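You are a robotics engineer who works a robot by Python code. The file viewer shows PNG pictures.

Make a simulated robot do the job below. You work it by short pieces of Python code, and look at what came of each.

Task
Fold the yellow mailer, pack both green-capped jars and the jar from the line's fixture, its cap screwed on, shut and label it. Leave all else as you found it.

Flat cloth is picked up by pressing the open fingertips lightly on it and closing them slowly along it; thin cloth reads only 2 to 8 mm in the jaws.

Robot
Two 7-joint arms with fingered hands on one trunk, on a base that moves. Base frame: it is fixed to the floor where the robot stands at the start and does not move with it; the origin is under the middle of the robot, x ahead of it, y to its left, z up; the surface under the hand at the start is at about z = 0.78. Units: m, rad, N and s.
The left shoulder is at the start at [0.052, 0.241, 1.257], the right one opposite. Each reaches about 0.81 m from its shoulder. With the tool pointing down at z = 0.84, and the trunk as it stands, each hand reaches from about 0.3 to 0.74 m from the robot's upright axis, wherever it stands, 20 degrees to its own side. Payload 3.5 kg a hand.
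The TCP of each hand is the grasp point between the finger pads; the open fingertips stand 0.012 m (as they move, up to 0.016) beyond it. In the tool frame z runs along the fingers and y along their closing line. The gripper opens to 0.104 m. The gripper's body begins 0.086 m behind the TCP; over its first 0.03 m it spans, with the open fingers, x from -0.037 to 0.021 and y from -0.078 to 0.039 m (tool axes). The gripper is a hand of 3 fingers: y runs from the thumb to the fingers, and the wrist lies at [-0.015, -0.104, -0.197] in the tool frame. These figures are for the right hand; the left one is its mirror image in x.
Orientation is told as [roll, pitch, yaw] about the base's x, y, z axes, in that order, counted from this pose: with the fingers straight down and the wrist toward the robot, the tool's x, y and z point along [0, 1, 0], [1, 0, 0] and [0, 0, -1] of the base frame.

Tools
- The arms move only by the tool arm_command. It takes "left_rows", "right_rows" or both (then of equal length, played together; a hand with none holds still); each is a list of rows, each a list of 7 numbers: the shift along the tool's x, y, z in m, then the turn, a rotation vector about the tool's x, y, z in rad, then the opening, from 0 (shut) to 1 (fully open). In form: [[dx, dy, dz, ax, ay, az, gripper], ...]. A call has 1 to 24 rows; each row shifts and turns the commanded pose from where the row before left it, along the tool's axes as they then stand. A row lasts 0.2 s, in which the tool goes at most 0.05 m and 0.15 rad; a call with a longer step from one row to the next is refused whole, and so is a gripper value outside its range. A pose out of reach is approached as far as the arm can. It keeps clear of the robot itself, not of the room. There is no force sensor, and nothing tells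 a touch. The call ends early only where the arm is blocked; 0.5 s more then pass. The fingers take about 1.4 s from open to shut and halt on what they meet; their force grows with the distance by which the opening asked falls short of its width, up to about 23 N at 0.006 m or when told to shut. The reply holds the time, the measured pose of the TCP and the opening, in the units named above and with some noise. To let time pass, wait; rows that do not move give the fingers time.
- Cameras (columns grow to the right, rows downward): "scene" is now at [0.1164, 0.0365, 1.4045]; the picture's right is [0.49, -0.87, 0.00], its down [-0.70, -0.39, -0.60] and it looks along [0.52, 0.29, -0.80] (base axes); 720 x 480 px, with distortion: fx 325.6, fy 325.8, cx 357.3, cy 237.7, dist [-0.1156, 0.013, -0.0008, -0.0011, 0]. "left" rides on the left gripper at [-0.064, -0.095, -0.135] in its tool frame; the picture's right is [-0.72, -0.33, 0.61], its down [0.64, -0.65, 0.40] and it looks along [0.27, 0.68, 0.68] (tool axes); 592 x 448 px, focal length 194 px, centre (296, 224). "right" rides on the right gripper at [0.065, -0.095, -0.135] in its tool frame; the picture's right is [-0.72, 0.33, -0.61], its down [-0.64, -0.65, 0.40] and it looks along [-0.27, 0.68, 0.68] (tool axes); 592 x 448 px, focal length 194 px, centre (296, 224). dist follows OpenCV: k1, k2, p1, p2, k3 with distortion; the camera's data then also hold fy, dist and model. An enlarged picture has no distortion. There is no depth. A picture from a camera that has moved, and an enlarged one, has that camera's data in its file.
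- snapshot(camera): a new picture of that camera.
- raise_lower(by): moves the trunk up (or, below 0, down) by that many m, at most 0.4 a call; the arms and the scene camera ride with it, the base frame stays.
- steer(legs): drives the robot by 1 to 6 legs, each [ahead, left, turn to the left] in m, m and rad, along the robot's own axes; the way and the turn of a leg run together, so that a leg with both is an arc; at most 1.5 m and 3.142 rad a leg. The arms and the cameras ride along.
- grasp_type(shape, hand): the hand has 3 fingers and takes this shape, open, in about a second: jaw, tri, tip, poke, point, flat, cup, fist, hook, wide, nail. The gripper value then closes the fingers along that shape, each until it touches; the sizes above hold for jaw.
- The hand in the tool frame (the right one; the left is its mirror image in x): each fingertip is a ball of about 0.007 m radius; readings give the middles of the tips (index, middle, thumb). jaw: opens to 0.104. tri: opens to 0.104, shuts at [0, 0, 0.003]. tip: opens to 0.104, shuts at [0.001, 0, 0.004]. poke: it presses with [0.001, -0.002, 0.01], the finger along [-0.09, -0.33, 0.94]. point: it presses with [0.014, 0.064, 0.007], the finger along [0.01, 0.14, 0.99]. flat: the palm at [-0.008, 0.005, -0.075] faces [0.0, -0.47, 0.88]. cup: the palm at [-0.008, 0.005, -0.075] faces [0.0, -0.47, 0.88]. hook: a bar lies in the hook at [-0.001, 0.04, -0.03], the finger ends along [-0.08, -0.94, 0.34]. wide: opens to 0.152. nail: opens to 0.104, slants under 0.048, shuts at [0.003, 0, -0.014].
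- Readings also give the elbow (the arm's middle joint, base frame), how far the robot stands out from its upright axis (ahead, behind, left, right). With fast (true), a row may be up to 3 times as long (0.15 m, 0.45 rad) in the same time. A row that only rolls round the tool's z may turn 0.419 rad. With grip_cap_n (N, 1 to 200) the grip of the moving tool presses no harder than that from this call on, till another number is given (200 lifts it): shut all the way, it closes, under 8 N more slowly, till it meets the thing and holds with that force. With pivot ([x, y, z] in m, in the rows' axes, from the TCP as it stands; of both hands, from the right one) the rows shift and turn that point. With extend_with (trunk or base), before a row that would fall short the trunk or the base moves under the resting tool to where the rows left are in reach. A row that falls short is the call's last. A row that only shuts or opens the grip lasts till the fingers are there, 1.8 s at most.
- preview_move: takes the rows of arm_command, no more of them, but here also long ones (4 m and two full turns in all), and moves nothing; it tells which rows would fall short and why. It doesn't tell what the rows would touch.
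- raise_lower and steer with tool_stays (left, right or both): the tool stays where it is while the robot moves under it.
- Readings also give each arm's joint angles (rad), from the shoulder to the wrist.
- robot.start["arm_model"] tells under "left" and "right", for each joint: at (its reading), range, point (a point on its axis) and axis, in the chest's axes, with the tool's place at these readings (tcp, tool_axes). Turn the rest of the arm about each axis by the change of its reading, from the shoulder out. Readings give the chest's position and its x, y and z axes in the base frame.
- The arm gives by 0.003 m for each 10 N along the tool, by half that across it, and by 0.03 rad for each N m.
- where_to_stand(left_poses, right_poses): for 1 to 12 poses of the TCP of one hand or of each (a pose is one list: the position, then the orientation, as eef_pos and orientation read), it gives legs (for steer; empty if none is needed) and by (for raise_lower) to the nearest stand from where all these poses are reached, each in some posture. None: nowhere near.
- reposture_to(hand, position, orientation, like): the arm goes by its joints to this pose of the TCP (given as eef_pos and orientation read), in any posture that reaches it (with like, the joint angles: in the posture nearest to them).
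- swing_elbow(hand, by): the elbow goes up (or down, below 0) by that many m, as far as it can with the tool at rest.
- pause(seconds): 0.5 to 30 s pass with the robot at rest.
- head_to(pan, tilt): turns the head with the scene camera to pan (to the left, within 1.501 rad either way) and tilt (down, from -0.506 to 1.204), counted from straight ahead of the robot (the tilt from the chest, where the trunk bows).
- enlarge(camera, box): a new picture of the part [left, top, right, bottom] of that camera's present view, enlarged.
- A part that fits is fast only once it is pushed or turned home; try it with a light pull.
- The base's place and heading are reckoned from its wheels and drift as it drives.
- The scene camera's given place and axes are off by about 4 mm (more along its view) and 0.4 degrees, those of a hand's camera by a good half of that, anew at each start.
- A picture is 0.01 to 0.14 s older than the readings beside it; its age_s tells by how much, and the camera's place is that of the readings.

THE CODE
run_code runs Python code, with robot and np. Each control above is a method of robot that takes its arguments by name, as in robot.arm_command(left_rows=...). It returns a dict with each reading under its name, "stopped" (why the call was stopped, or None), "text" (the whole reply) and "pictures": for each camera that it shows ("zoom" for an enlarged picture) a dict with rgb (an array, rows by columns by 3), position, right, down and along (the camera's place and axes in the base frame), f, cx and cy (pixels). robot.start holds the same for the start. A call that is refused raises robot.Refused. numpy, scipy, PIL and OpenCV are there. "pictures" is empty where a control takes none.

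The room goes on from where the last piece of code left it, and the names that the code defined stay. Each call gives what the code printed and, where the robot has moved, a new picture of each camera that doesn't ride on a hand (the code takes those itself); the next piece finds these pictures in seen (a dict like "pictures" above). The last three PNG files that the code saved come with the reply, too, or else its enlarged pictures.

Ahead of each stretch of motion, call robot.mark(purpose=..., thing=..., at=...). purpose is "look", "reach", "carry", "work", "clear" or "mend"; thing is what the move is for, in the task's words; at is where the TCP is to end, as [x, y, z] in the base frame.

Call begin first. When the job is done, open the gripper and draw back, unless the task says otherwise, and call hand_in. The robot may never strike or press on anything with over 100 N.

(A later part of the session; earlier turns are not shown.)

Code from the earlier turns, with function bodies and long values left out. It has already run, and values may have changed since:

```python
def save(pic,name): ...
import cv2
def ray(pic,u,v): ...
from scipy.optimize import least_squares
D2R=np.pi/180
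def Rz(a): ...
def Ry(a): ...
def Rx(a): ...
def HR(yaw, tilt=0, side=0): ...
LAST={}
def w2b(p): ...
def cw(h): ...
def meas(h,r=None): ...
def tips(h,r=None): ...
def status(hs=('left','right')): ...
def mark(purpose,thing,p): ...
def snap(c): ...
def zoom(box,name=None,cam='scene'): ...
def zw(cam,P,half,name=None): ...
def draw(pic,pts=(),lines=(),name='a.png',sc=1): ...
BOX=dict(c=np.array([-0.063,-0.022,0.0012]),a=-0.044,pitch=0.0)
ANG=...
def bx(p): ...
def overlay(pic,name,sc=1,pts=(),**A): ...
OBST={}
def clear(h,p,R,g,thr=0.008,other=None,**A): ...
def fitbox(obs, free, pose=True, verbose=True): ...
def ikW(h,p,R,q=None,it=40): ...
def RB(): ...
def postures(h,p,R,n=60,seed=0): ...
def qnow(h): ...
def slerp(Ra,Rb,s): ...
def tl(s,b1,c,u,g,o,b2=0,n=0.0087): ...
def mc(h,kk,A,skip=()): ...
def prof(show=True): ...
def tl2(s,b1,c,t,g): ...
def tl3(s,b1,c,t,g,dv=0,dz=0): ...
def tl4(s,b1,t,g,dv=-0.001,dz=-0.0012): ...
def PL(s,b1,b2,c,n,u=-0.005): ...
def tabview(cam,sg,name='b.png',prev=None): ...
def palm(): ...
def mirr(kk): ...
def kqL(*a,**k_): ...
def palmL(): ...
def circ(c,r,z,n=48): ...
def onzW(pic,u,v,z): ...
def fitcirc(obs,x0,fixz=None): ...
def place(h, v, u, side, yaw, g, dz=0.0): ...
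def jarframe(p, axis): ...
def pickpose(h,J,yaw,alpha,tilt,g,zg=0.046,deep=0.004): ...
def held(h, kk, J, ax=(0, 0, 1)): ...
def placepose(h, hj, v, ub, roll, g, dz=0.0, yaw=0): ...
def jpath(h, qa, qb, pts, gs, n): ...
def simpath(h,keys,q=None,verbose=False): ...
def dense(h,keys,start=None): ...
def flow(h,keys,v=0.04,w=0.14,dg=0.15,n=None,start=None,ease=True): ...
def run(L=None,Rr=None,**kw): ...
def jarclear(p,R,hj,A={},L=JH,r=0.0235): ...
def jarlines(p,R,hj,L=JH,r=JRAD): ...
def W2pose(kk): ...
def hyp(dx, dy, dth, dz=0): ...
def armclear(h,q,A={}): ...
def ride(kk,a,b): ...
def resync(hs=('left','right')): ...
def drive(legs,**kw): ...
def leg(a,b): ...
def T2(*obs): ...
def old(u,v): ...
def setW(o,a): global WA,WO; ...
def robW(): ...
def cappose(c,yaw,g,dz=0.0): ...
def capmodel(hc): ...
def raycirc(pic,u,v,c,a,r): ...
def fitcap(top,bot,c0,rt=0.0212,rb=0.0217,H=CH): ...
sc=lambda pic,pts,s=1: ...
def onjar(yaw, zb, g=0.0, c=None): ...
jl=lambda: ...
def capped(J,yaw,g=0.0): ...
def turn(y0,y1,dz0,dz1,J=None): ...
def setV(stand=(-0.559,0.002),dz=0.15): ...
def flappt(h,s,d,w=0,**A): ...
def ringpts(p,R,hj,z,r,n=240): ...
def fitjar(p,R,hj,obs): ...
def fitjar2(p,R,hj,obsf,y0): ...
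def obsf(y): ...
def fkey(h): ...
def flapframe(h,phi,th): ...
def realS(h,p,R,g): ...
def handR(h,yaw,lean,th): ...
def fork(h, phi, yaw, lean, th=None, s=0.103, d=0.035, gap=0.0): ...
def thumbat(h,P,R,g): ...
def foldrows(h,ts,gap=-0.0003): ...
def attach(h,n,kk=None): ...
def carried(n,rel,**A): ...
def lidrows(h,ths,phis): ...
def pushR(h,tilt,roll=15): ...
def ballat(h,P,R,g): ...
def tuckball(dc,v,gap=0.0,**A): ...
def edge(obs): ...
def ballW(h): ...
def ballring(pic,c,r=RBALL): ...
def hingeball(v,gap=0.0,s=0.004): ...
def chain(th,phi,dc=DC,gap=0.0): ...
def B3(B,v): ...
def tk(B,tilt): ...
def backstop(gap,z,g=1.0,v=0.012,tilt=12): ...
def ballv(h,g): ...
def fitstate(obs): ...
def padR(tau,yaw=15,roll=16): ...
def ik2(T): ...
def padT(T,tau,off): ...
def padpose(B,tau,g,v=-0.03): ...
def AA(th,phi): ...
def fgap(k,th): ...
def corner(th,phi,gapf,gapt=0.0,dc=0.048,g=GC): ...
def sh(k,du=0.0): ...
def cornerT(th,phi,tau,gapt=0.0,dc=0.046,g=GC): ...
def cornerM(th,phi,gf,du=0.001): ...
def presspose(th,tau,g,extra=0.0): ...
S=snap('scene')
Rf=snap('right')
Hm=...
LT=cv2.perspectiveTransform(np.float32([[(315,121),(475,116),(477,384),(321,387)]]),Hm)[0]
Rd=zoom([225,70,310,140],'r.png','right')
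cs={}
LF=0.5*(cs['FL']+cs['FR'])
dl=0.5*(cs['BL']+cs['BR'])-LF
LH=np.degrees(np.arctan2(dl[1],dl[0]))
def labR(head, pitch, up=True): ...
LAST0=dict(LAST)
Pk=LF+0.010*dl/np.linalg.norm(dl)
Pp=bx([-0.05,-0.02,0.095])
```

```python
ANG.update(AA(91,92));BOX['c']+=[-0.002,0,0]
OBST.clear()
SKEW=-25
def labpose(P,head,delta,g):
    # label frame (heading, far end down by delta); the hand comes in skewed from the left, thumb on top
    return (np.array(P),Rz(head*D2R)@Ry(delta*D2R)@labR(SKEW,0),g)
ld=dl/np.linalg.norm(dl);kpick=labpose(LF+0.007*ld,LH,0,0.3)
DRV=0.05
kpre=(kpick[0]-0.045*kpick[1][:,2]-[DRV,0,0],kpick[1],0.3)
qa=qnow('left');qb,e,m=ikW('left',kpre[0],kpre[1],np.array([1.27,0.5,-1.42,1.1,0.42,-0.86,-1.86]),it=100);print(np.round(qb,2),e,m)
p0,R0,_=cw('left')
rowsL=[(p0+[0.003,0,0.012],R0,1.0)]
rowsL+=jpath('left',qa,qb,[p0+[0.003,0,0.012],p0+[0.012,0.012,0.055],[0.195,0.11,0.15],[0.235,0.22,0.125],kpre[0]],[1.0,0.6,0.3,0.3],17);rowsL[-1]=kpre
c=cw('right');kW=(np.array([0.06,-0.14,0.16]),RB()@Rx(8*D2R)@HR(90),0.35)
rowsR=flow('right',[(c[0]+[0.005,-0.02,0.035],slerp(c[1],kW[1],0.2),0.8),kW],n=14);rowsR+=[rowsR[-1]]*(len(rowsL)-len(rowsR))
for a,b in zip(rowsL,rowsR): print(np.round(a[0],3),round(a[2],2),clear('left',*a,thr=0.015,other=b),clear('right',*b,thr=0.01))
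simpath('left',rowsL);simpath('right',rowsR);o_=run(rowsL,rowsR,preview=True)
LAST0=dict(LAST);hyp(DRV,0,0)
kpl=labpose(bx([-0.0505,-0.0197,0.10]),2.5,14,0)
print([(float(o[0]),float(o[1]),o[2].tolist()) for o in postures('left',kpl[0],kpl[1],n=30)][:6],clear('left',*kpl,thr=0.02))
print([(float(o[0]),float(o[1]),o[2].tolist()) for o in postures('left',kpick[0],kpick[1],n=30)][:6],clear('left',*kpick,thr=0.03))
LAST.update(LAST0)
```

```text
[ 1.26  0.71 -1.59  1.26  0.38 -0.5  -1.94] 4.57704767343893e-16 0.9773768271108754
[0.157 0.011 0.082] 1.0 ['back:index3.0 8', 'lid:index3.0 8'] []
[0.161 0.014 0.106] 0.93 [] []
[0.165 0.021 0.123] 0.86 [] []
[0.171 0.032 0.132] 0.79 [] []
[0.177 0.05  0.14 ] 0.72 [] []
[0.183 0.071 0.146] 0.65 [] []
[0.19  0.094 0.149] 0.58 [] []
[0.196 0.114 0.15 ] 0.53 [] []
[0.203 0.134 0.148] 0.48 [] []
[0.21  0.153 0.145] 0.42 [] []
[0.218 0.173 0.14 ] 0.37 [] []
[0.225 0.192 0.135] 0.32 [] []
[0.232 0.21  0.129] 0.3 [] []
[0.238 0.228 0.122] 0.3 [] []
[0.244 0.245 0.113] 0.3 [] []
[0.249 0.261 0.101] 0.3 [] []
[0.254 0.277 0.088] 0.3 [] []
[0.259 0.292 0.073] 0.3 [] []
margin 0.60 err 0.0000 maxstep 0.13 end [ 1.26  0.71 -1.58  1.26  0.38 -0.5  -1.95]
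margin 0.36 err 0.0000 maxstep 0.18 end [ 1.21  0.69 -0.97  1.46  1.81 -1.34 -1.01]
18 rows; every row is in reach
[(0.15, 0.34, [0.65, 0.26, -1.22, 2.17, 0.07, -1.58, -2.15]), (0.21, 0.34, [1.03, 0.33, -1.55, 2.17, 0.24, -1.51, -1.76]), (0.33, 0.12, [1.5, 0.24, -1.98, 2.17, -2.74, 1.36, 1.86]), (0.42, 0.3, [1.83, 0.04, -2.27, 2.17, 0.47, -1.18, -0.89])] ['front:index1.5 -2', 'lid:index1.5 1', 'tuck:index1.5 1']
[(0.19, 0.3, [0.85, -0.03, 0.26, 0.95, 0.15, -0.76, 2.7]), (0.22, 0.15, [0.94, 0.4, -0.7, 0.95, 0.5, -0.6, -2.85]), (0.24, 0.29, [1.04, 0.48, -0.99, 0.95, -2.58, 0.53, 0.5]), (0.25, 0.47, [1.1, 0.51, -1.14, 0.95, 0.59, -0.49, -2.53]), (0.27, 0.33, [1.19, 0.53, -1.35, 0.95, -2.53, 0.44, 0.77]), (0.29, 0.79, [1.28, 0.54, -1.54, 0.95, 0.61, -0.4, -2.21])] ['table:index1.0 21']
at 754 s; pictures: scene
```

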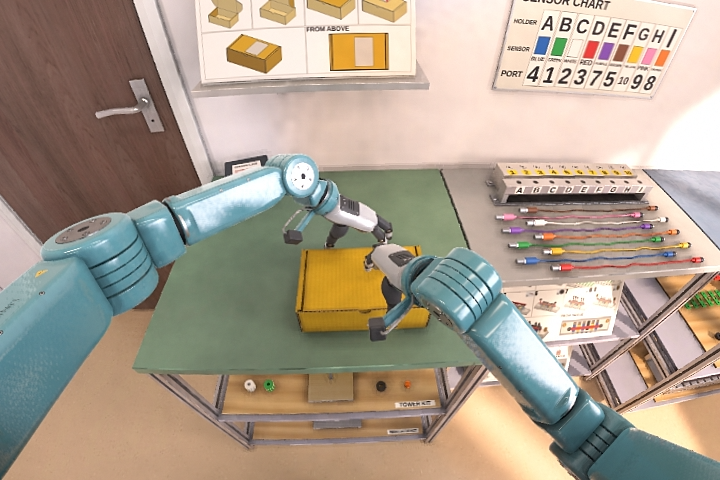

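```python
mark('reach','label',kpick[0])
r=run(rowsL,rowsR)
r=drive([[DRV,0,0]])
Zd=zoom([190,135,310,235],'d.png');Ll=zw('left',LF+0.03*ld,75,'l.png');Zc=zoom([285,235,455,375]);overlay(Zc,'o.png')
```

```text
left W [0.2579 0.293  0.0732] err mm [-1.6  0.7  0.1] rot err [ 0.003 -0.002 -0.005] open 0.0305 q [ 1.51  0.68 -2.01  1.29  0.26 -0.44 -1.52]
right W [ 0.0579 -0.1396  0.1586] err mm [-2.1  0.4 -1.4] rot err [ 0.     0.009 -0.002] open 0.0367 q [ 1.    0.5  -0.53  1.48  1.52 -1.62 -0.97]
['robot x, y, heading: [0.0642, 0.117, 0.071]', 'stands out: [0.73, 0.24, 0.484, 0.446]'] [-0.407   0.0041 -0.0001]
left W [0.3083 0.2926 0.0734] err mm [0. 0. 0.] rot err [ 0.  0. -0.] open 0.0305 q [ 1.51  0.68 -2.01  1.29  0.26 -0.45 -1.52]
right W [ 0.1071 -0.1403  0.1573] err mm [ 0. -0.  0.] rot err [0. 0. 0.] open 0.0367 q [ 1.    0.5  -0.53  1.48  1.52 -1.62 -0.97]
at 759 s; pictures: scene, d.png, l.png, o.png
```

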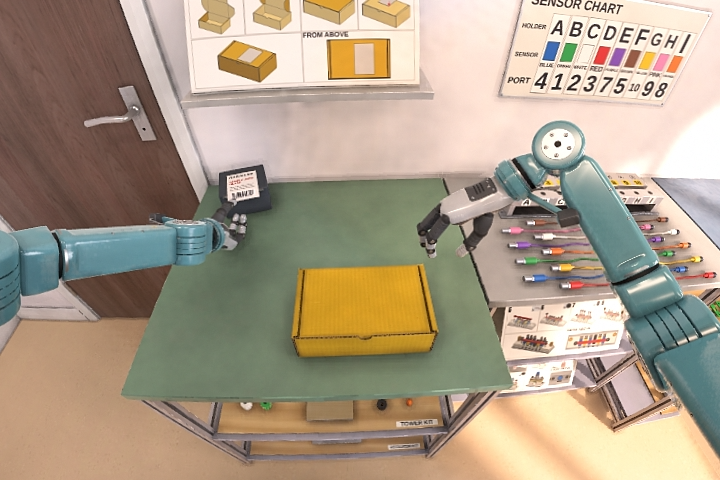

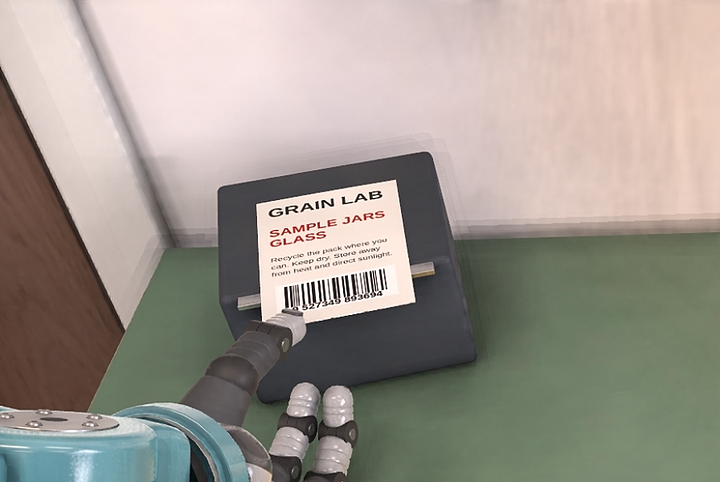

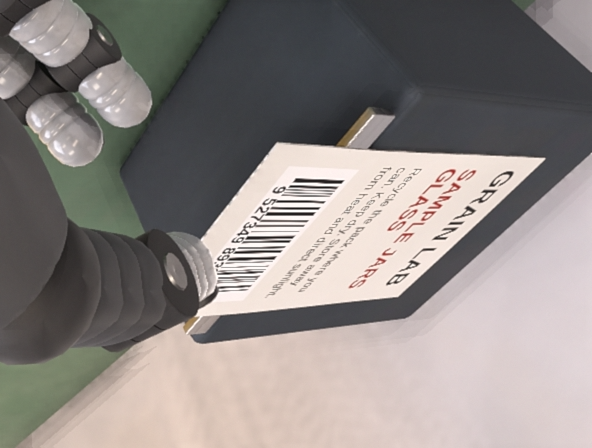

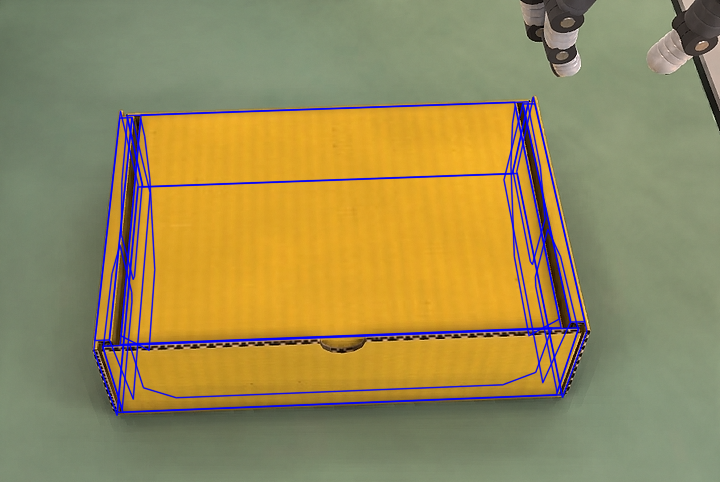

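```python
cs={}
for nm,a,b in[('FR',(416,302),(277,142)),('BR',(396,179),(545,158)),('BL',(257,204),(398,297)),('rodR front',(434,270),(369,108)),('baseFR',(476,360),(230,-3))]:
    cs[nm],res=T2((Zd,*a),(Ll,*b));print(nm,cs[nm],res)
zL=np.mean([cs[n][2] for n in('FR','BR','BL')])
for nm,b in[('FR',(277,142)),('BR',(545,158)),('BL',(398,297))]: print(nm,onzW(Ll,*b,zL))
ld=cs['BR']-cs['FR'];lw=cs['BL']-cs['BR'];print(np.linalg.norm(ld),np.linalg.norm(lw),np.degrees(np.arctan2(ld[1],ld[0])),np.degrees(np.arctan2(lw[1],lw[0]))-90)
LH=0.5*(np.degrees(np.arctan2(ld[1],ld[0]))+np.degrees(np.arctan2(lw[1],lw[0]))-90);ld=np.array([np.cos(LH*D2R),np.sin(LH*D2R),0]);lw=np.array([-ld[1],ld[0],0])
LF=cs['FR']+0.038*lw;print(LH,LF,'rod at',(cs['rodR front']-LF)@ld,'face at',(onzW(Zd,476,360,0)-LF)@ld,(onzW(Zd,262,402,0)-LF)@ld)
def lablines(F,d,w,L=0.115,W=0.076): return [np.array([F+w*W/2,F-w*W/2,F-w*W/2+d*L,F+w*W/2+d*L,F+w*W/2])]
draw(Ll,lines=lablines(LF,ld,lw),name='l.png');draw(Zd,lines=lablines(LF,ld,lw),name='d.png')
obsB=[(Zc,122,113,'sideL',(0.073,0.191)),(Zc,95,350,'sideL',(-0.073,0.191)),(Zc,535,97,'sideR',(0.073,-0.191)),(Zc,591,329,'sideR',(-0.073,-0.191)),(Zc,116,414,'base',(-0.0715,0.118)),(Zc,564,398,'base',(-0.0715,-0.118)),(Zc,100,350,'front',(-0.144,0.115)),(Zc,585,331,'front',(-0.144,-0.115)),(Zc,141,115,'lid',(0.1445,0.107)),(Zc,516,100,'lid',(0.1445,-0.107))]
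fitbox(obsB,['front','back'])
```

```text
FR [0.4395 0.2812 0.0088] [0.0017, 0.0017]
BR [0.5781 0.3333 0.014 ] [0.0159, 0.0159]
BL [0.3677 0.3159 0.1159] [0.0092, 0.0092]
rodR front [ 0.5266  0.2991 -0.029 ] [0.0063, 0.0063]
baseFR [ 0.5101  0.2826 -0.1112] [0.0092, 0.0092]
FR [0.3802 0.3022 0.0462]
BR [0.5259 0.3463 0.0462]
BL [0.559  0.2501 0.0462]
0.14816008234338957 0.23442382558093358 20.601334736285725 -265.2724189005399
-122.33554208212708 [0.4716 0.2609 0.0088] rod at -0.06171200107075228 face at 0.0594173082167086 -0.016551574011667913
c [ 0.0672 -0.0003  0.0012] a 2.6 deg {'front': np.float64(89.4), 'back': np.float64(90.5)} res mm [0.6 0.8 0.4 1.6 1.5 1.4 1.9 1.7 0.7 0.6]
at 759 s; pictures: l.png, d.png
```

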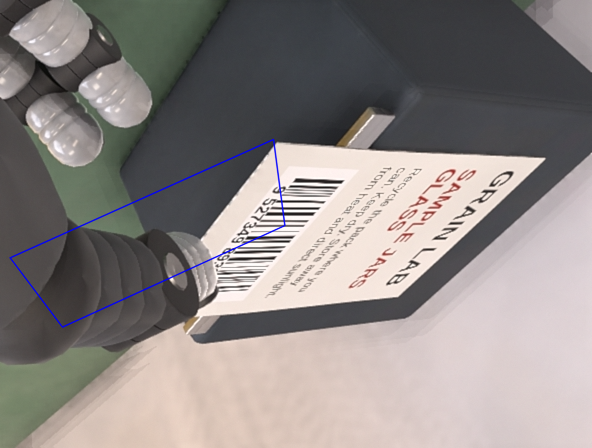

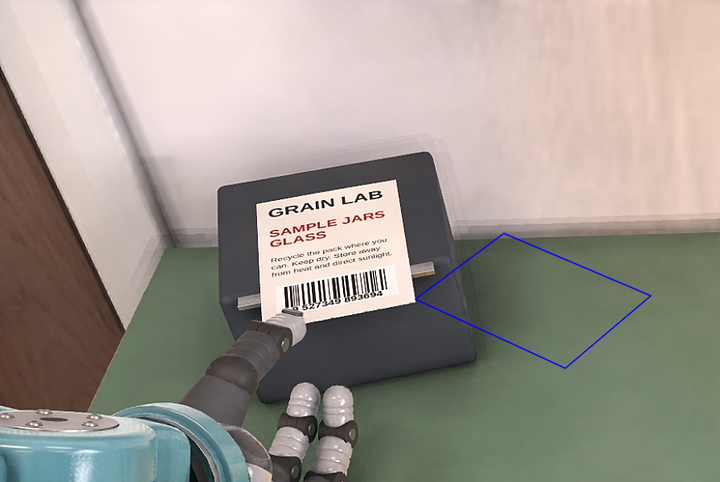

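```python
def fitlab(obs,x0,free):
    # x: front centre xyz, heading, far-end-down, roll, L, W
    x0=np.array(x0,float)
    def P(x,a,b): return x[:3]+Rz(x[3])@Ry(x[4])@Rx(x[5])@np.array([a*x[6],b*x[7]/2,0])
    def full(y): x=x0.copy();x[free]=y;return x
    def f(y):
        x=full(y);o=[]
        for pic,u,v,a,b in obs:
            oo,d=ray(pic,u,v);e=w2b(P(x,a,b))-oo;o+=list((e-d*(e@d))*1000)
        return np.array(o)
    s=least_squares(f,x0[free],x_scale=0.01,loss='soft_l1');x=full(s.x);print(np.round(x[:3],4),np.round(np.degrees(x[3:6]),1),np.round(x[6:],4),np.round(np.linalg.norm(s.fun.reshape(-1,3),axis=1),1));return x
obsL=[(Zd,416,302,0,-1),(Zd,396,179,1,-1),(Zd,257,204,1,1),(Ll,277,142,0,1),(Ll,545,158,1,1),(Ll,398,297,1,-1)]
xl=fitlab(obsL,[0.348,0.285,0.073,19*D2R,0,0,0.115,0.076],[0,1,2,3,6,7])
xl2=fitlab(obsL,xl,[0,1,2,3,4,5,6,7])
LF=xl[:3];LH=xl[3]/D2R;ld=Rz(xl[3])@[1,0,0];lw=Rz(xl[3])@[0,1,0]
draw(Ll,lines=lablines(LF,ld,lw,xl[6],xl[7]),name='l.png');draw(Zd,lines=lablines(LF,ld,lw,xl[6],xl[7]),name='d.png')
print('face at',(onzW(Zd,476,360,0)-LF)@ld,(onzW(Zd,262,402,0)-LF)@ld,'rod',(onzW(Ll,369,108,LF[2])-LF)@ld,(onzW(Ll,337,146,LF[2])-LF)@ld)
```

```text
[0.341  0.2829 0.0767] [17.4  0.   0. ] [0.1144 0.0758] [0.5 0.5 0.3 0.6 0.7 0.5]
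[0.3428 0.283  0.0751] [17.7 -1.  -0.1] [0.112  0.0753] [0.4 0.2 0.2 0.4 0.3 0.2]
face at 0.038629785016921936 0.038768025299091825 rod 0.020172402716668723 0.020350225773568365
at 759 s; pictures: l.png, d.png
```

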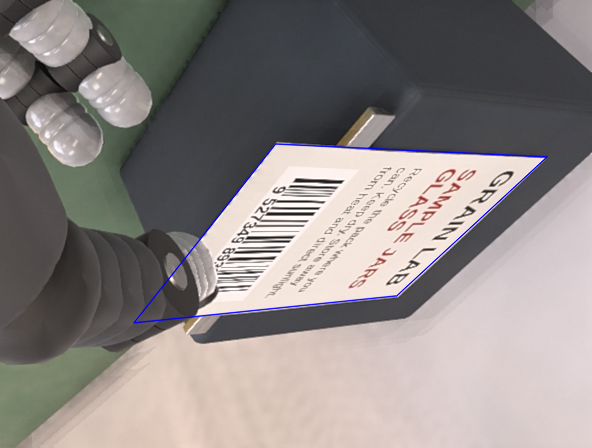

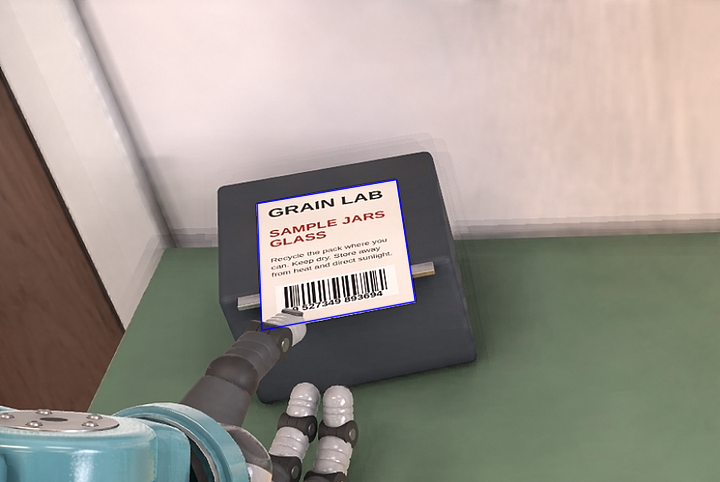

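```python
LF=np.array([0.3418,0.283,0.076]);LH=17.5;ld=Rz(LH*D2R)@[1,0,0];lw=Rz(LH*D2R)@[0,1,0];SKEW=-19
kpick=labpose(LF+0.0035*ld+[0.001,0,0],LH,0,0.3)
rowsL=flow('left',[(kpick[0]-0.012*kpick[1][:,2],kpick[1],0.3),kpick],v=0.012,ease=False)
mark('reach','label',kpick[0])
r=run(rowsL,None)
T=tips('left');print(np.round((T-LF)@np.c_[ld,lw,[0,0,1]],4))
Ll=zw('left',LF+0.01*ld,50);draw(Ll,lines=lablines(LF,ld,lw,0.1144,0.0758),name='l.png');Zd=zw('scene',LF,28,'d.png');Rd=zw('right',LF,30,'r.png')
```

```text
left W [0.3462 0.2841 0.0738] err mm [ 0.   0.  -2.2] rot err [-0.001 -0.002 -0.005] open 0.0305 q [ 1.52  0.51 -2.04  1.06  0.42 -0.42 -1.56]
[[ 0.0102  0.0043 -0.0252]
 [ 0.0058 -0.0116 -0.0253]
 [ 0.0076 -0.0005  0.0208]]
at 761 s; pictures: scene, l.png, d.png, r.png
```

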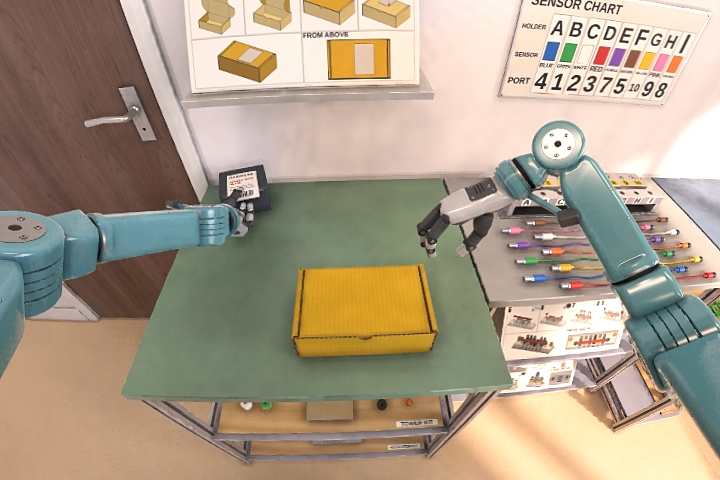

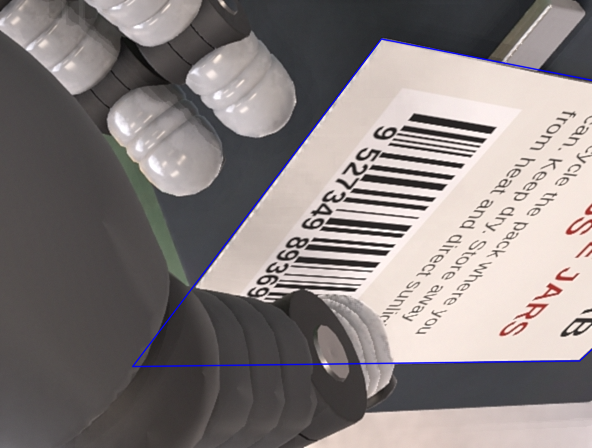

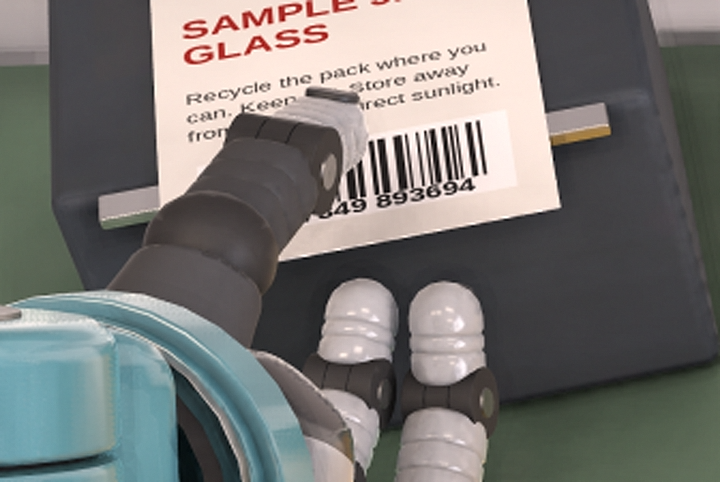

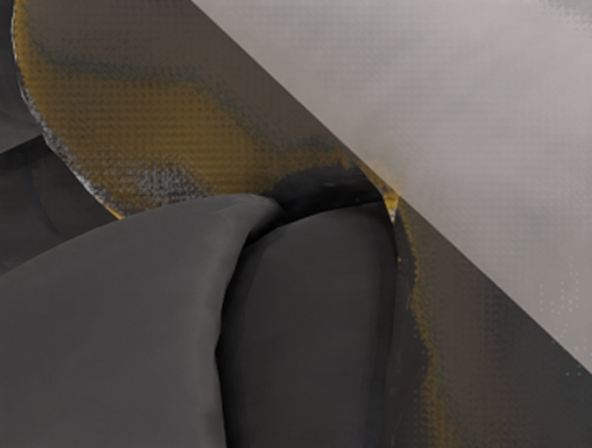

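```python
kp2=(kpick[0]+[0,0,0.0022]-0.0008*ld,kpick[1],0.3)
mark('reach','label',kp2[0])
r=run([(kp2[0],kp2[1],0.2),(kp2[0],kp2[1],0.0),(kp2[0],kp2[1],0.0)],None)
T=tips('left');print(np.round((T-LF)@np.c_[ld,lw,[0,0,1]],4),LAST['left_fingertips'])
Ll=zw('left',LF+0.03*ld,75);draw(Ll,lines=lablines(LF,ld,lw,0.1144,0.0758),name='l.png');Zd=zw('scene',LF+0.03*ld,35,'d.png')
```

```text
left W [0.3457 0.2841 0.077 ] err mm [ 0.3  0.3 -1.2] rot err [-0.001 -0.001 -0.006] open 0.0002 q [ 1.52  0.52 -2.05  1.07  0.42 -0.43 -1.56]
[[ 0.0099  0.0042 -0.0017]
 [ 0.0036 -0.0105 -0.0028]
 [ 0.0058 -0.0009  0.0082]] [[-0.006, 0.0027, 0.0041], [0.01, 0.0038, 0.003], [0.0002, -0.0072, 0.0019]]
at 762 s; pictures: scene, l.png, d.png
```

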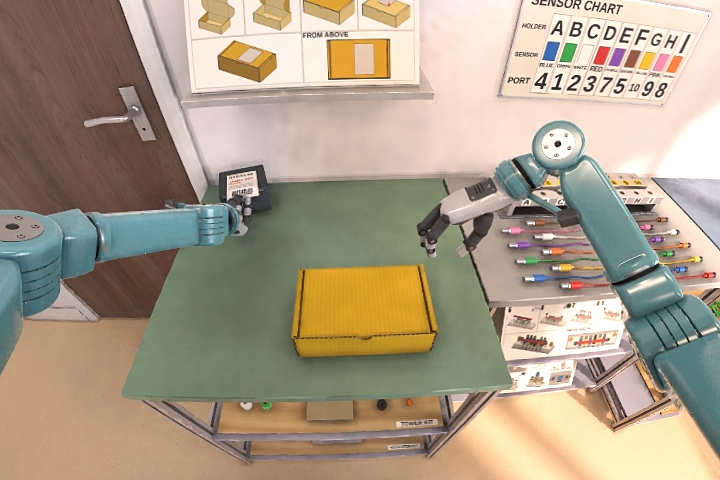

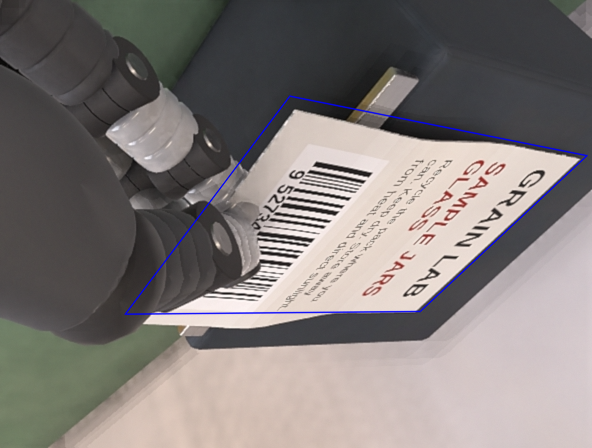

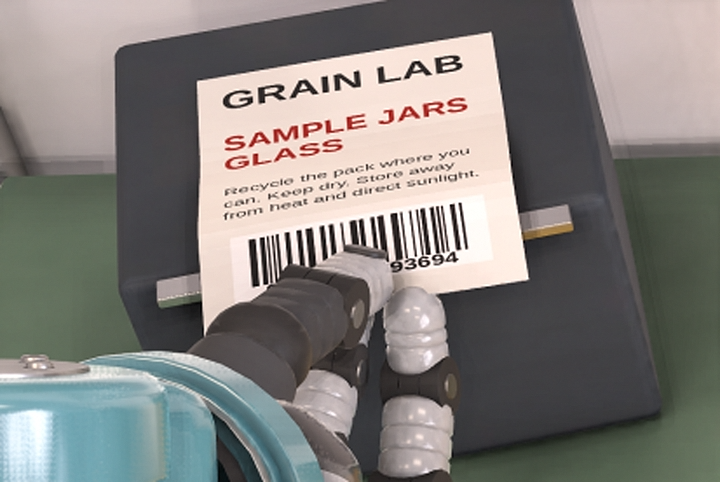

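```python
k0=cw('left');rowsL=[(k0[0]-a*ld+[0,0,b],k0[1],0.0) for a,b in[(0.002,0.003),(0.006,0.007),(0.012,0.011),(0.02,0.015)]]
mark('work','label, off the dispenser',rowsL[-1][0])
r=run(rowsL,None);print(LAST['left_fingertips'])
Ll=zw('left',LF+0.02*ld,85);draw(Ll,lines=lablines(LF,ld,lw,0.1144,0.0758),name='l.png');Zd=zw('scene',LF+0.03*ld,35,'d.png')
```

```text
left W [0.326  0.2776 0.0919] err mm [-0.3 -0.2 -1.3] rot err [ 0.    -0.002 -0.003] open 0.0002 q [ 1.56  0.59 -2.03  1.25  0.38 -0.53 -1.53]
[[-0.007, 0.0023, 0.0041], [0.01, 0.0038, 0.003], [0.0002, -0.0072, 0.0019]]
at 764 s; pictures: scene, l.png, d.png
```

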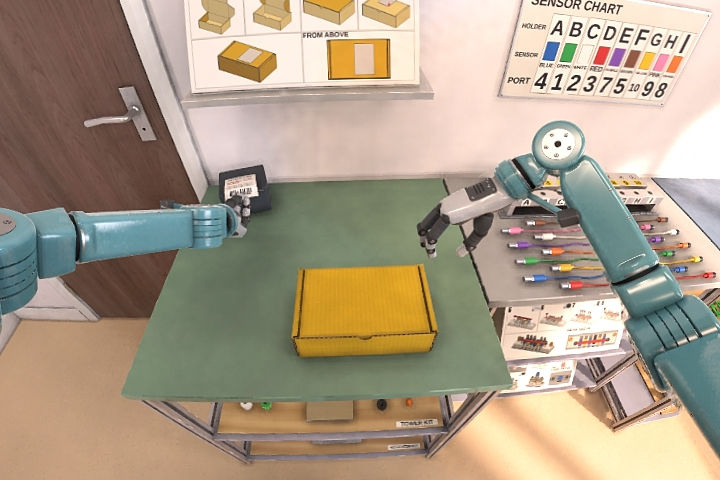

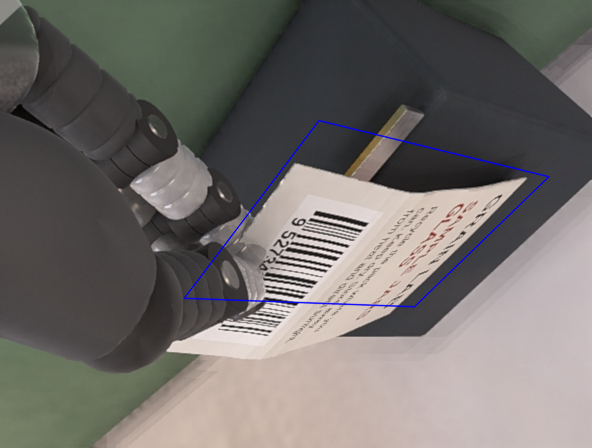

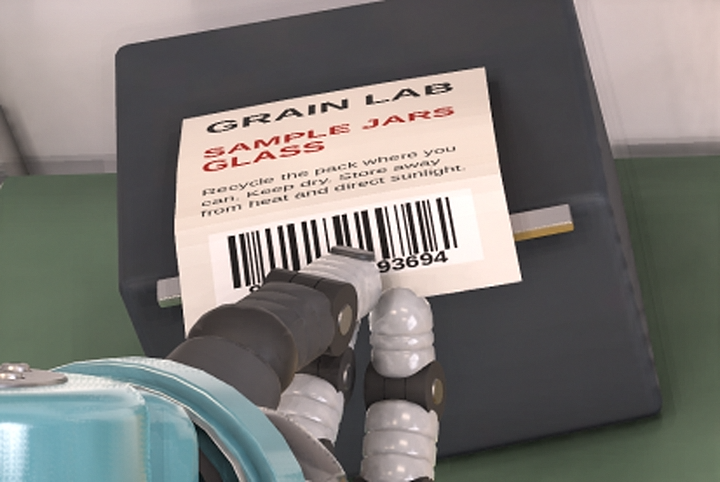

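```python
k0=cw('left');kM=labpose([0.215,0.205,0.165],12,0,0.0)
rowsL=flow('left',[(k0[0]-0.02*ld+[0,0,0.03],k0[1],0.0),(k0[0]-0.06*ld+[0,-0.012,0.06],slerp(k0[1],kM[1],0.4),0.0),kM],v=0.022)
simpath('left',rowsL)
mark('carry','label',bx([-0.054,-0.02,0.10]))
r=run(rowsL,None);print(LAST['left_fingertips'])
pL,RL=meas('left');Pc=pL+[0.045,0.01,-0.02]
Ll=zw('left',Pc,100,'l.png');Zd=zw('scene',Pc,50,'d.png');Rd=zw('right',Pc,60,'r.png')
```

```text
margin 0.57 err 0.0000 maxstep 0.23 end [ 1.31  0.83 -1.5   1.94  0.34 -1.05 -1.84]
left W [0.2143 0.2059 0.1635] err mm [-0.7  0.9 -1.5] rot err [ 0.001 -0.003 -0.004] open 0.0002 q [ 1.71  0.78 -2.01  1.94  0.34 -0.94 -1.5 ]
[[-0.0062, 0.002, 0.0044], [0.01, 0.0038, 0.003], [0.0002, -0.0072, 0.0019]]
at 766 s; pictures: scene, l.png, d.png, r.png
```

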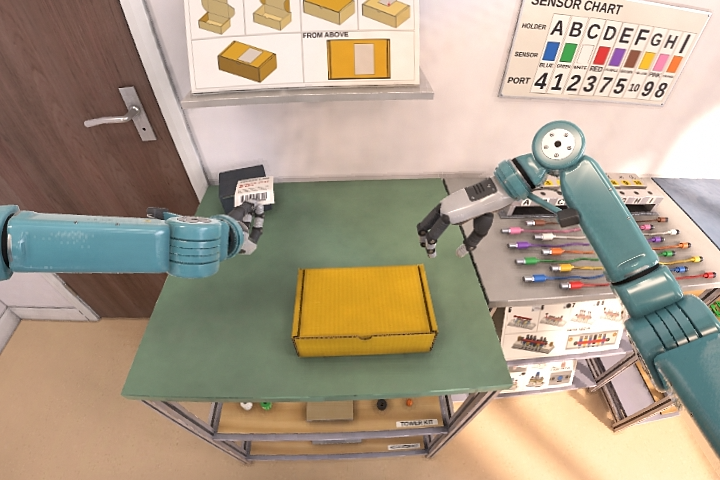

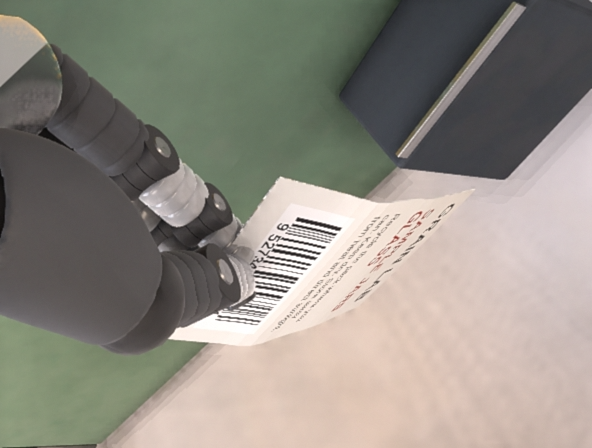

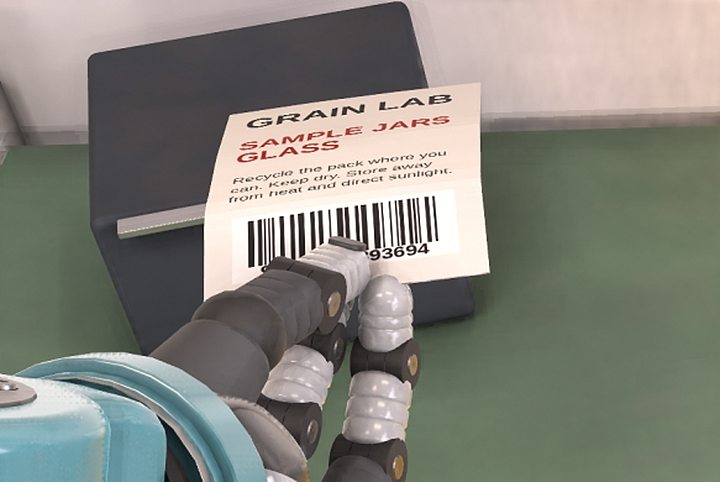

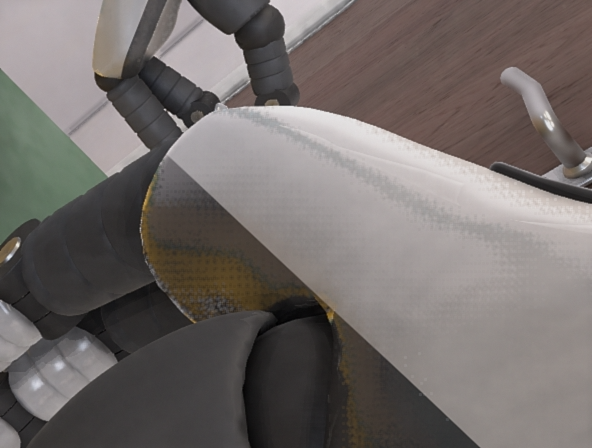

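```python
LLEN,LWID=0.1144,0.0758
def labpt(x,a,b):
    # x: front centre, heading, pitch (far end down), roll, two hinge angles; a in segments (0..3), b in -1..1
    R=Rz(x[3])@Ry(x[4])@Rx(x[5]);p=x[:3]+R@[0,b*LWID/2,0];ang=[0,x[6],x[6]+x[7]]
    for i in range(3):
        p=p+R@Ry(ang[i])@[np.clip(a-i,0,1)*LLEN/3,0,0]
    return p
def laboutline(x): return [np.array([labpt(x,a,1) for a in range(4)]+[labpt(x,a,-1) for a in(3,2,1,0)]+[labpt(x,0,1)])]
def fitlab3(obs,x0,free=range(8)):
    x0=np.array(x0,float);free=list(free)
    def full(y): x=x0.copy();x[free]=y;return x
    def f(y):
        x=full(y);o=[]
        for pic,u,v,a,b in obs:
            oo,d=ray(pic,u,v);e=w2b(labpt(x,a,b))-oo;o+=list((e-d*(e@d))*1000)
        return np.array(o)
    s=least_squares(f,x0[free],x_scale=0.01,loss='soft_l1');x=full(s.x);print(np.round(x[:3],4),np.round(np.degrees(x[3:]),1),np.round(np.linalg.norm(s.fun.reshape(-1,3),axis=1),1));return x
obsL=[(Zd,490,273,0,-1),(Zd,481,177,1,-1),(Zd,206,205,1,1),(Zd,481,83,3,-1),(Zd,231,114,3,1),(Ll,277,178,0,1),(Ll,367,200,1,1),(Ll,474,189,3,1),(Ll,168,339,0,-1),(Ll,250,346,1,-1)]
xl=fitlab3(obsL,[0.21,0.205,0.165,12*D2R,-0.2,0,0.3,0.05])
draw(Ll,lines=laboutline(xl),name='l.png');draw(Zd,lines=laboutline(xl),name='d.png')
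print([np.round(labpt(xl,a,0)-pL,4) for a in range(4)])
```

```text
[0.2119 0.2048 0.1664] [13.2 -5.4  0.2  1.4 34.4] [1.  0.5 2.6 0.4 0.7 0.6 3.5 0.6 3.4 0.1]
[array([-0.0024, -0.0011,  0.0029]), array([0.0346, 0.0076, 0.0065]), array([0.0716, 0.0163, 0.0092]), array([ 0.1036,  0.024 , -0.0101])]
at 766 s; pictures: l.png, d.png
```

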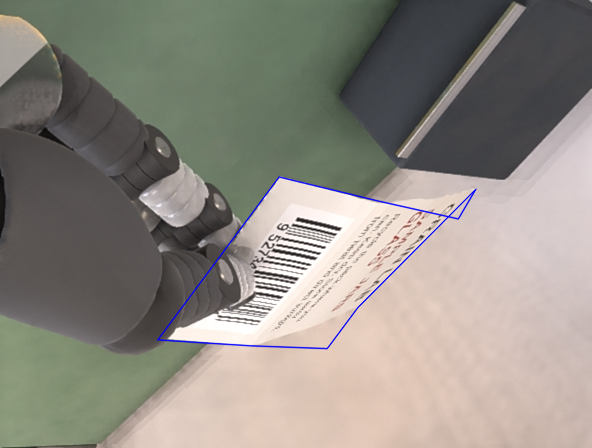

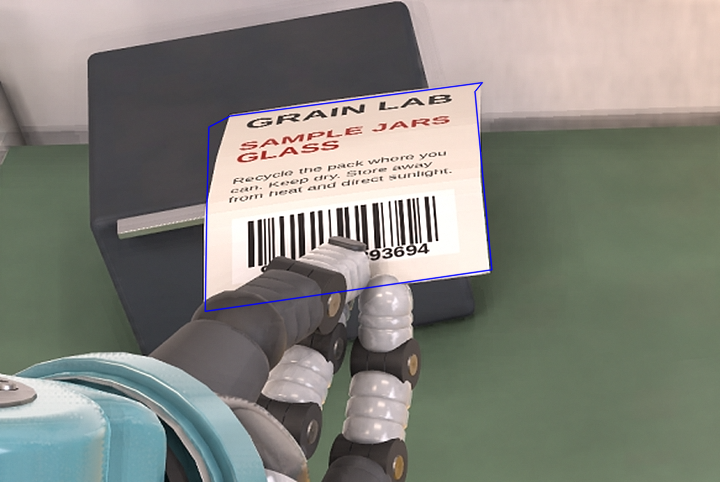

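```python
print(BOX, ANG)
status()
p=snap('scene')
save(p,'s.png')
zoom([200,180,480,400],'z.png')
```

```text
{'c': array([ 0.0672, -0.0003,  0.0012]), 'a': np.float64(0.04544305416696772), 'pitch': 0, 'roll': 0} {'front': np.float64(89.37977580604556), 'back': np.float64(90.45452766807658), 'lid': np.float64(89.55836704006654), 'tuck': 92, 'earFL': 90, 'earFR': 90, 'earBL': 90, 'earBR': 90, 'dustL': 94, 'dustR': 92, 'sideL': np.float64(89.26096396354326), 'sideR': np.float64(89.66692935540495), 'stripL': 90, 'stripR': 88, 'innerL': 89, 'innerR': 90}
left W [0.2143 0.2059 0.1635] err mm [-0.7  0.9 -1.5] rot err [ 0.001 -0.003 -0.004] open 0.0002 q [ 1.71  0.78 -2.01  1.94  0.34 -0.94 -1.5 ]
right W [ 0.1069 -0.1404  0.1577] err mm [-0.2 -0.1  0.4] rot err [0. 0. 0.] open 0.0367 q [ 1.    0.5  -0.53  1.48  1.52 -1.62 -0.97]
at 766 s; pictures: s.png, z.png
```

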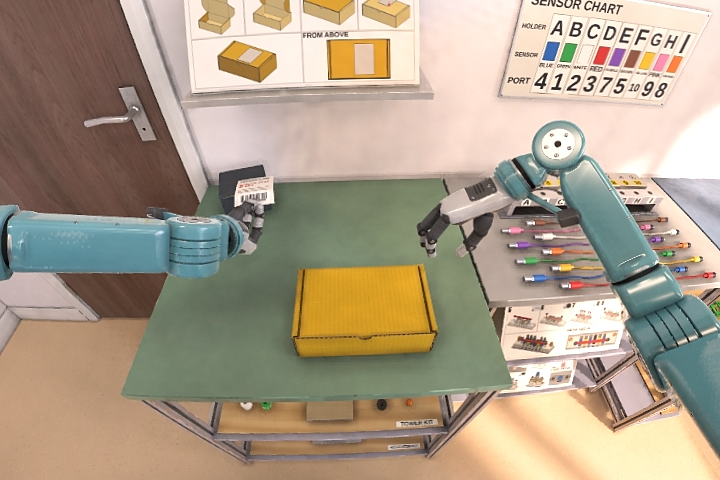

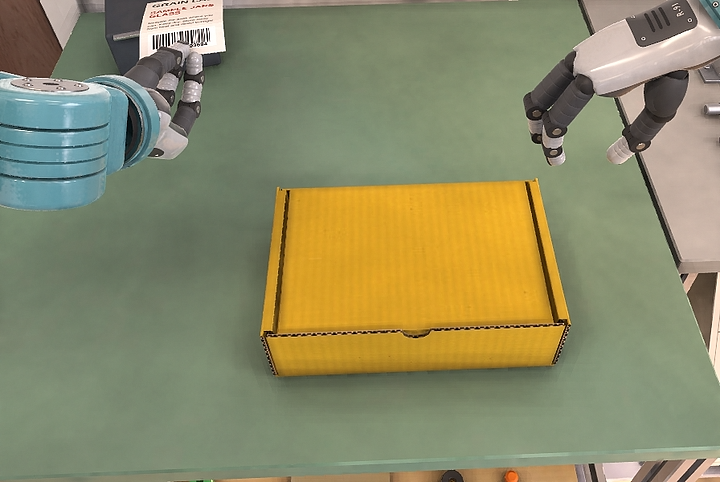

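```python
zoom([180,0,430,110],'z1.png')
zoom([200,150,320,250],'z2.png')
for dl in (10,14,18,22):
  for z in (0.095,0.10,0.105):
    P=bx([-0.055,-0.0197,z-0.0012])
    k=labpose(P,1.5,dl,0)
    print(dl,z,np.round(P,4), clear('left',k[0],k[1],0,thr=0.006))
print(k)
```

```text
10 0.095 [ 0.0132 -0.0225  0.095 ] ['front:index1.8 -7', 'lid:index2.0 -5', 'tuck:index2.0 -5']
10 0.1 [ 0.0132 -0.0225  0.1   ] ['front:index1.8 -3', 'lid:index1.8 -1', 'tuck:index1.8 -1']
10 0.105 [ 0.0132 -0.0225  0.105 ] ['front:index1.8 2', 'lid:index1.8 3', 'tuck:index1.8 3']
14 0.095 [ 0.0132 -0.0225  0.095 ] ['front:index1.8 -5', 'lid:index2.0 -5', 'tuck:index2.0 -5']
14 0.1 [ 0.0132 -0.0225  0.1   ] ['front:index1.8 -1', 'lid:index2.0 0', 'tuck:index2.0 0']
14 0.105 [ 0.0132 -0.0225  0.105 ] ['front:index1.8 3', 'lid:index1.8 5', 'tuck:index1.8 5']
18 0.095 [ 0.0132 -0.0225  0.095 ] ['front:index1.8 -4', 'lid:index2.0 -3', 'tuck:index2.0 -3']
18 0.1 [ 0.0132 -0.0225  0.1   ] ['front:index1.8 1', 'lid:index2.0 2', 'tuck:index2.0 2']
18 0.105 [ 0.0132 -0.0225  0.105 ] ['front:index1.8 5']
22 0.095 [ 0.0132 -0.0225  0.095 ] ['front:index2.0 -2', 'lid:index2.0 -2', 'tuck:index2.0 -2']
22 0.1 [ 0.0132 -0.0225  0.1   ] ['front:index1.8 2', 'lid:index2.0 3', 'tuck:index2.0 3']
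22 0.105 [ 0.0132 -0.0225  0.105 ] []
(array([ 0.0132, -0.0225,  0.105 ]), array([[-0.277 , -0.3745,  0.8849],
       [-0.9531, -0.0098, -0.3025],
       [ 0.122 , -0.9272, -0.3542]]), 0)
at 766 s; pictures: z1.png, z2.png
```

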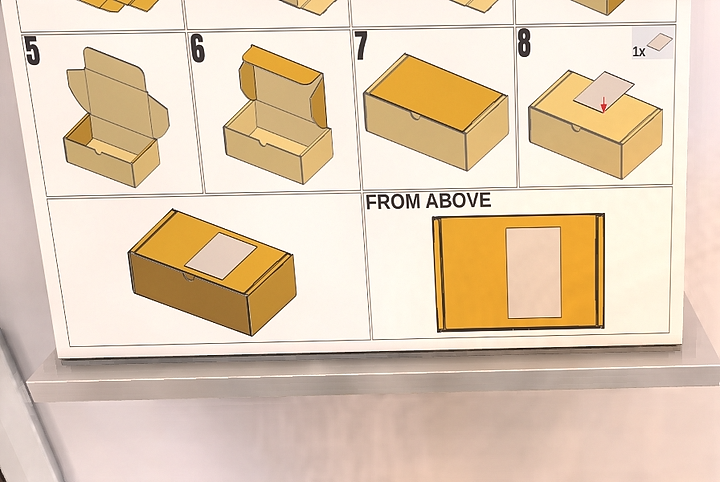

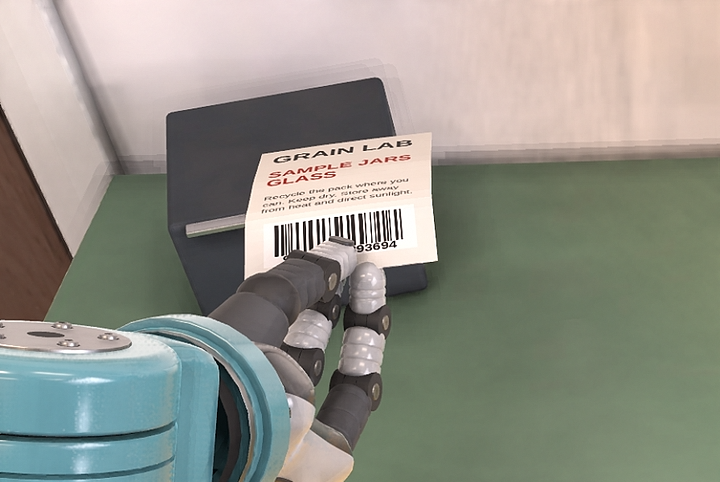

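```python
P1=bx([-0.045,-0.019,0.128-0.0012])
k1=labpose(P1,1.5,14,0)
kmid=labpose(np.array([0.10,0.09,0.155]),6,6,0)
print(clear('left',k1[0],k1[1],0,thr=0.02))
L=flow('left',[kmid,k1],v=0.035)
print(len(L))
try:
    print(simpath('left',[kmid,k1],verbose=True))
except Exception as e: print(e)
r=run(L,preview=True)
print(r['text'] if isinstance(r,dict) else r)
```

```text
[]
10
[0.1   0.09  0.155] [ 1.51  0.6  -1.82  2.25  0.36 -1.36 -1.48] 0.0000 0.27
[ 0.023 -0.021  0.128] [ 1.42  0.23 -1.79  2.18  0.47 -1.55 -1.39] 0.0000 0.33
margin 0.27 err 0.0000 maxstep 0.42 end [ 1.42  0.23 -1.79  2.18  0.47 -1.55 -1.39]
[ 1.4155  0.2292 -1.7877  2.1804  0.4679 -1.5493 -1.3863]
10 rows; every row is in reach
Traceback (most recent call last):
  File "code414", line 11, in <module>
    print(r['text'] if isinstance(r,dict) else r)
          ~^^^^^^^^
KeyError: 'text'
at 766 s; pictures: scene
```

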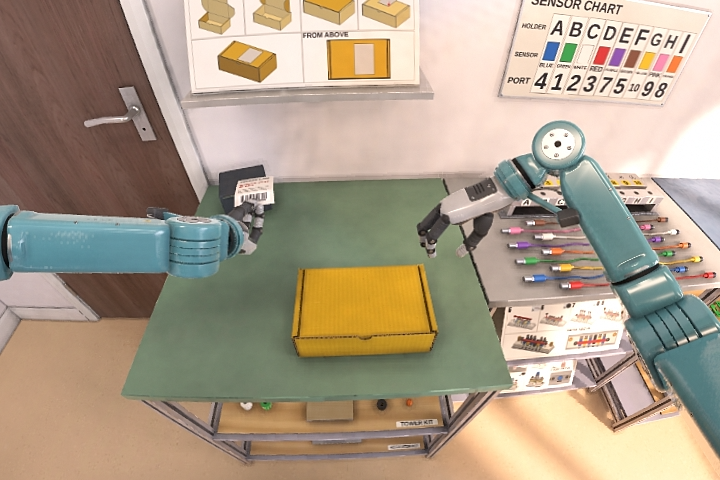

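```python
mark('carry','label',P1)
L=flow('left',[kmid,k1],v=0.03)
r=run(L)
status()
pz=zoom([285,225,455,365],'z.png')
pr=snap('right'); save(pr,'r.png')
pl=snap('left'); save(pl,'l.png')
```

```text
left W [ 0.0224 -0.0202  0.1279] err mm [-0.7  1.2 -0.1] rot err [0.001 0.001 0.001] open 0.0002 q [ 1.56  0.2  -1.91  2.18  0.53 -1.47 -1.25]
left W [ 0.0224 -0.0202  0.1279] err mm [-0.7  1.2 -0.1] rot err [0.001 0.001 0.001] open 0.0002 q [ 1.56  0.2  -1.91  2.18  0.53 -1.47 -1.25]
right W [ 0.1069 -0.1404  0.1577] err mm [-0.2 -0.1  0.4] rot err [0. 0. 0.] open 0.0367 q [ 1.    0.5  -0.53  1.48  1.52 -1.62 -0.97]
at 769 s; pictures: scene, z.png, r.png, l.png
```

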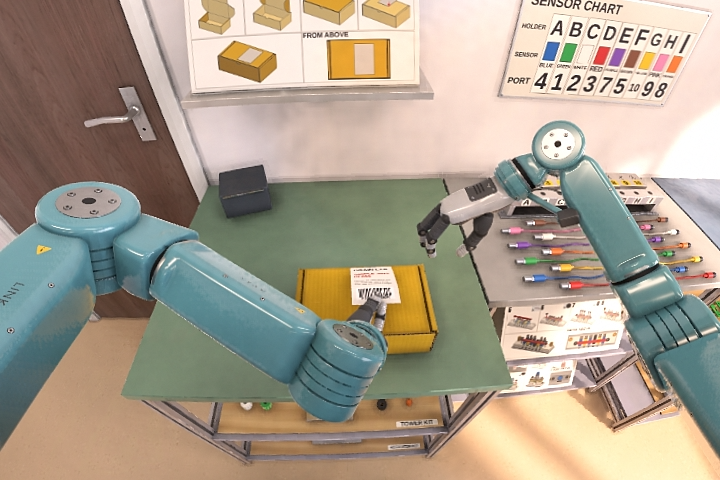

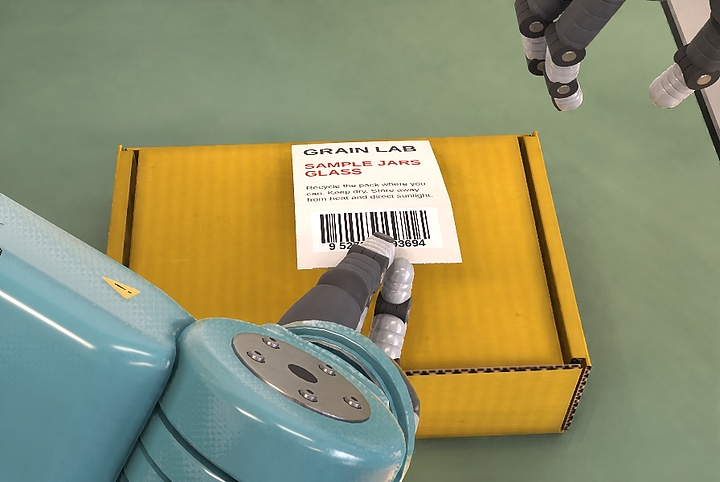

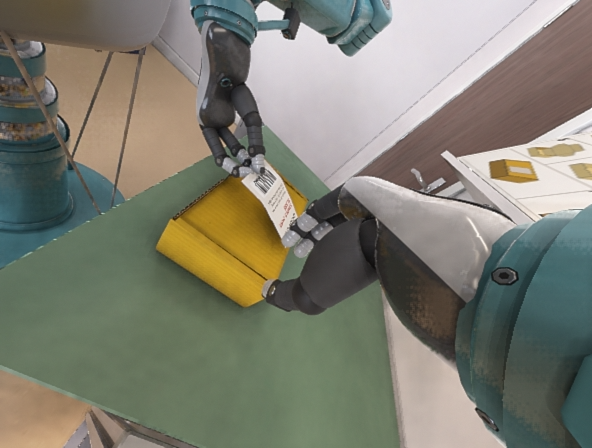

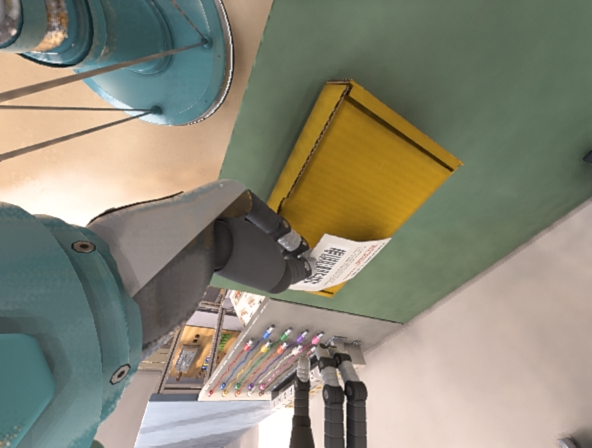

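```python
pzl=zoom([275,215,405,313],'zl.png','left')
pz=zoom([330,255,420,315],'z.png')
pzr=zoom([215,145,335,265],'zr.png','right')
```

```text
at 769 s; pictures: zl.png, z.png, zr.png
```

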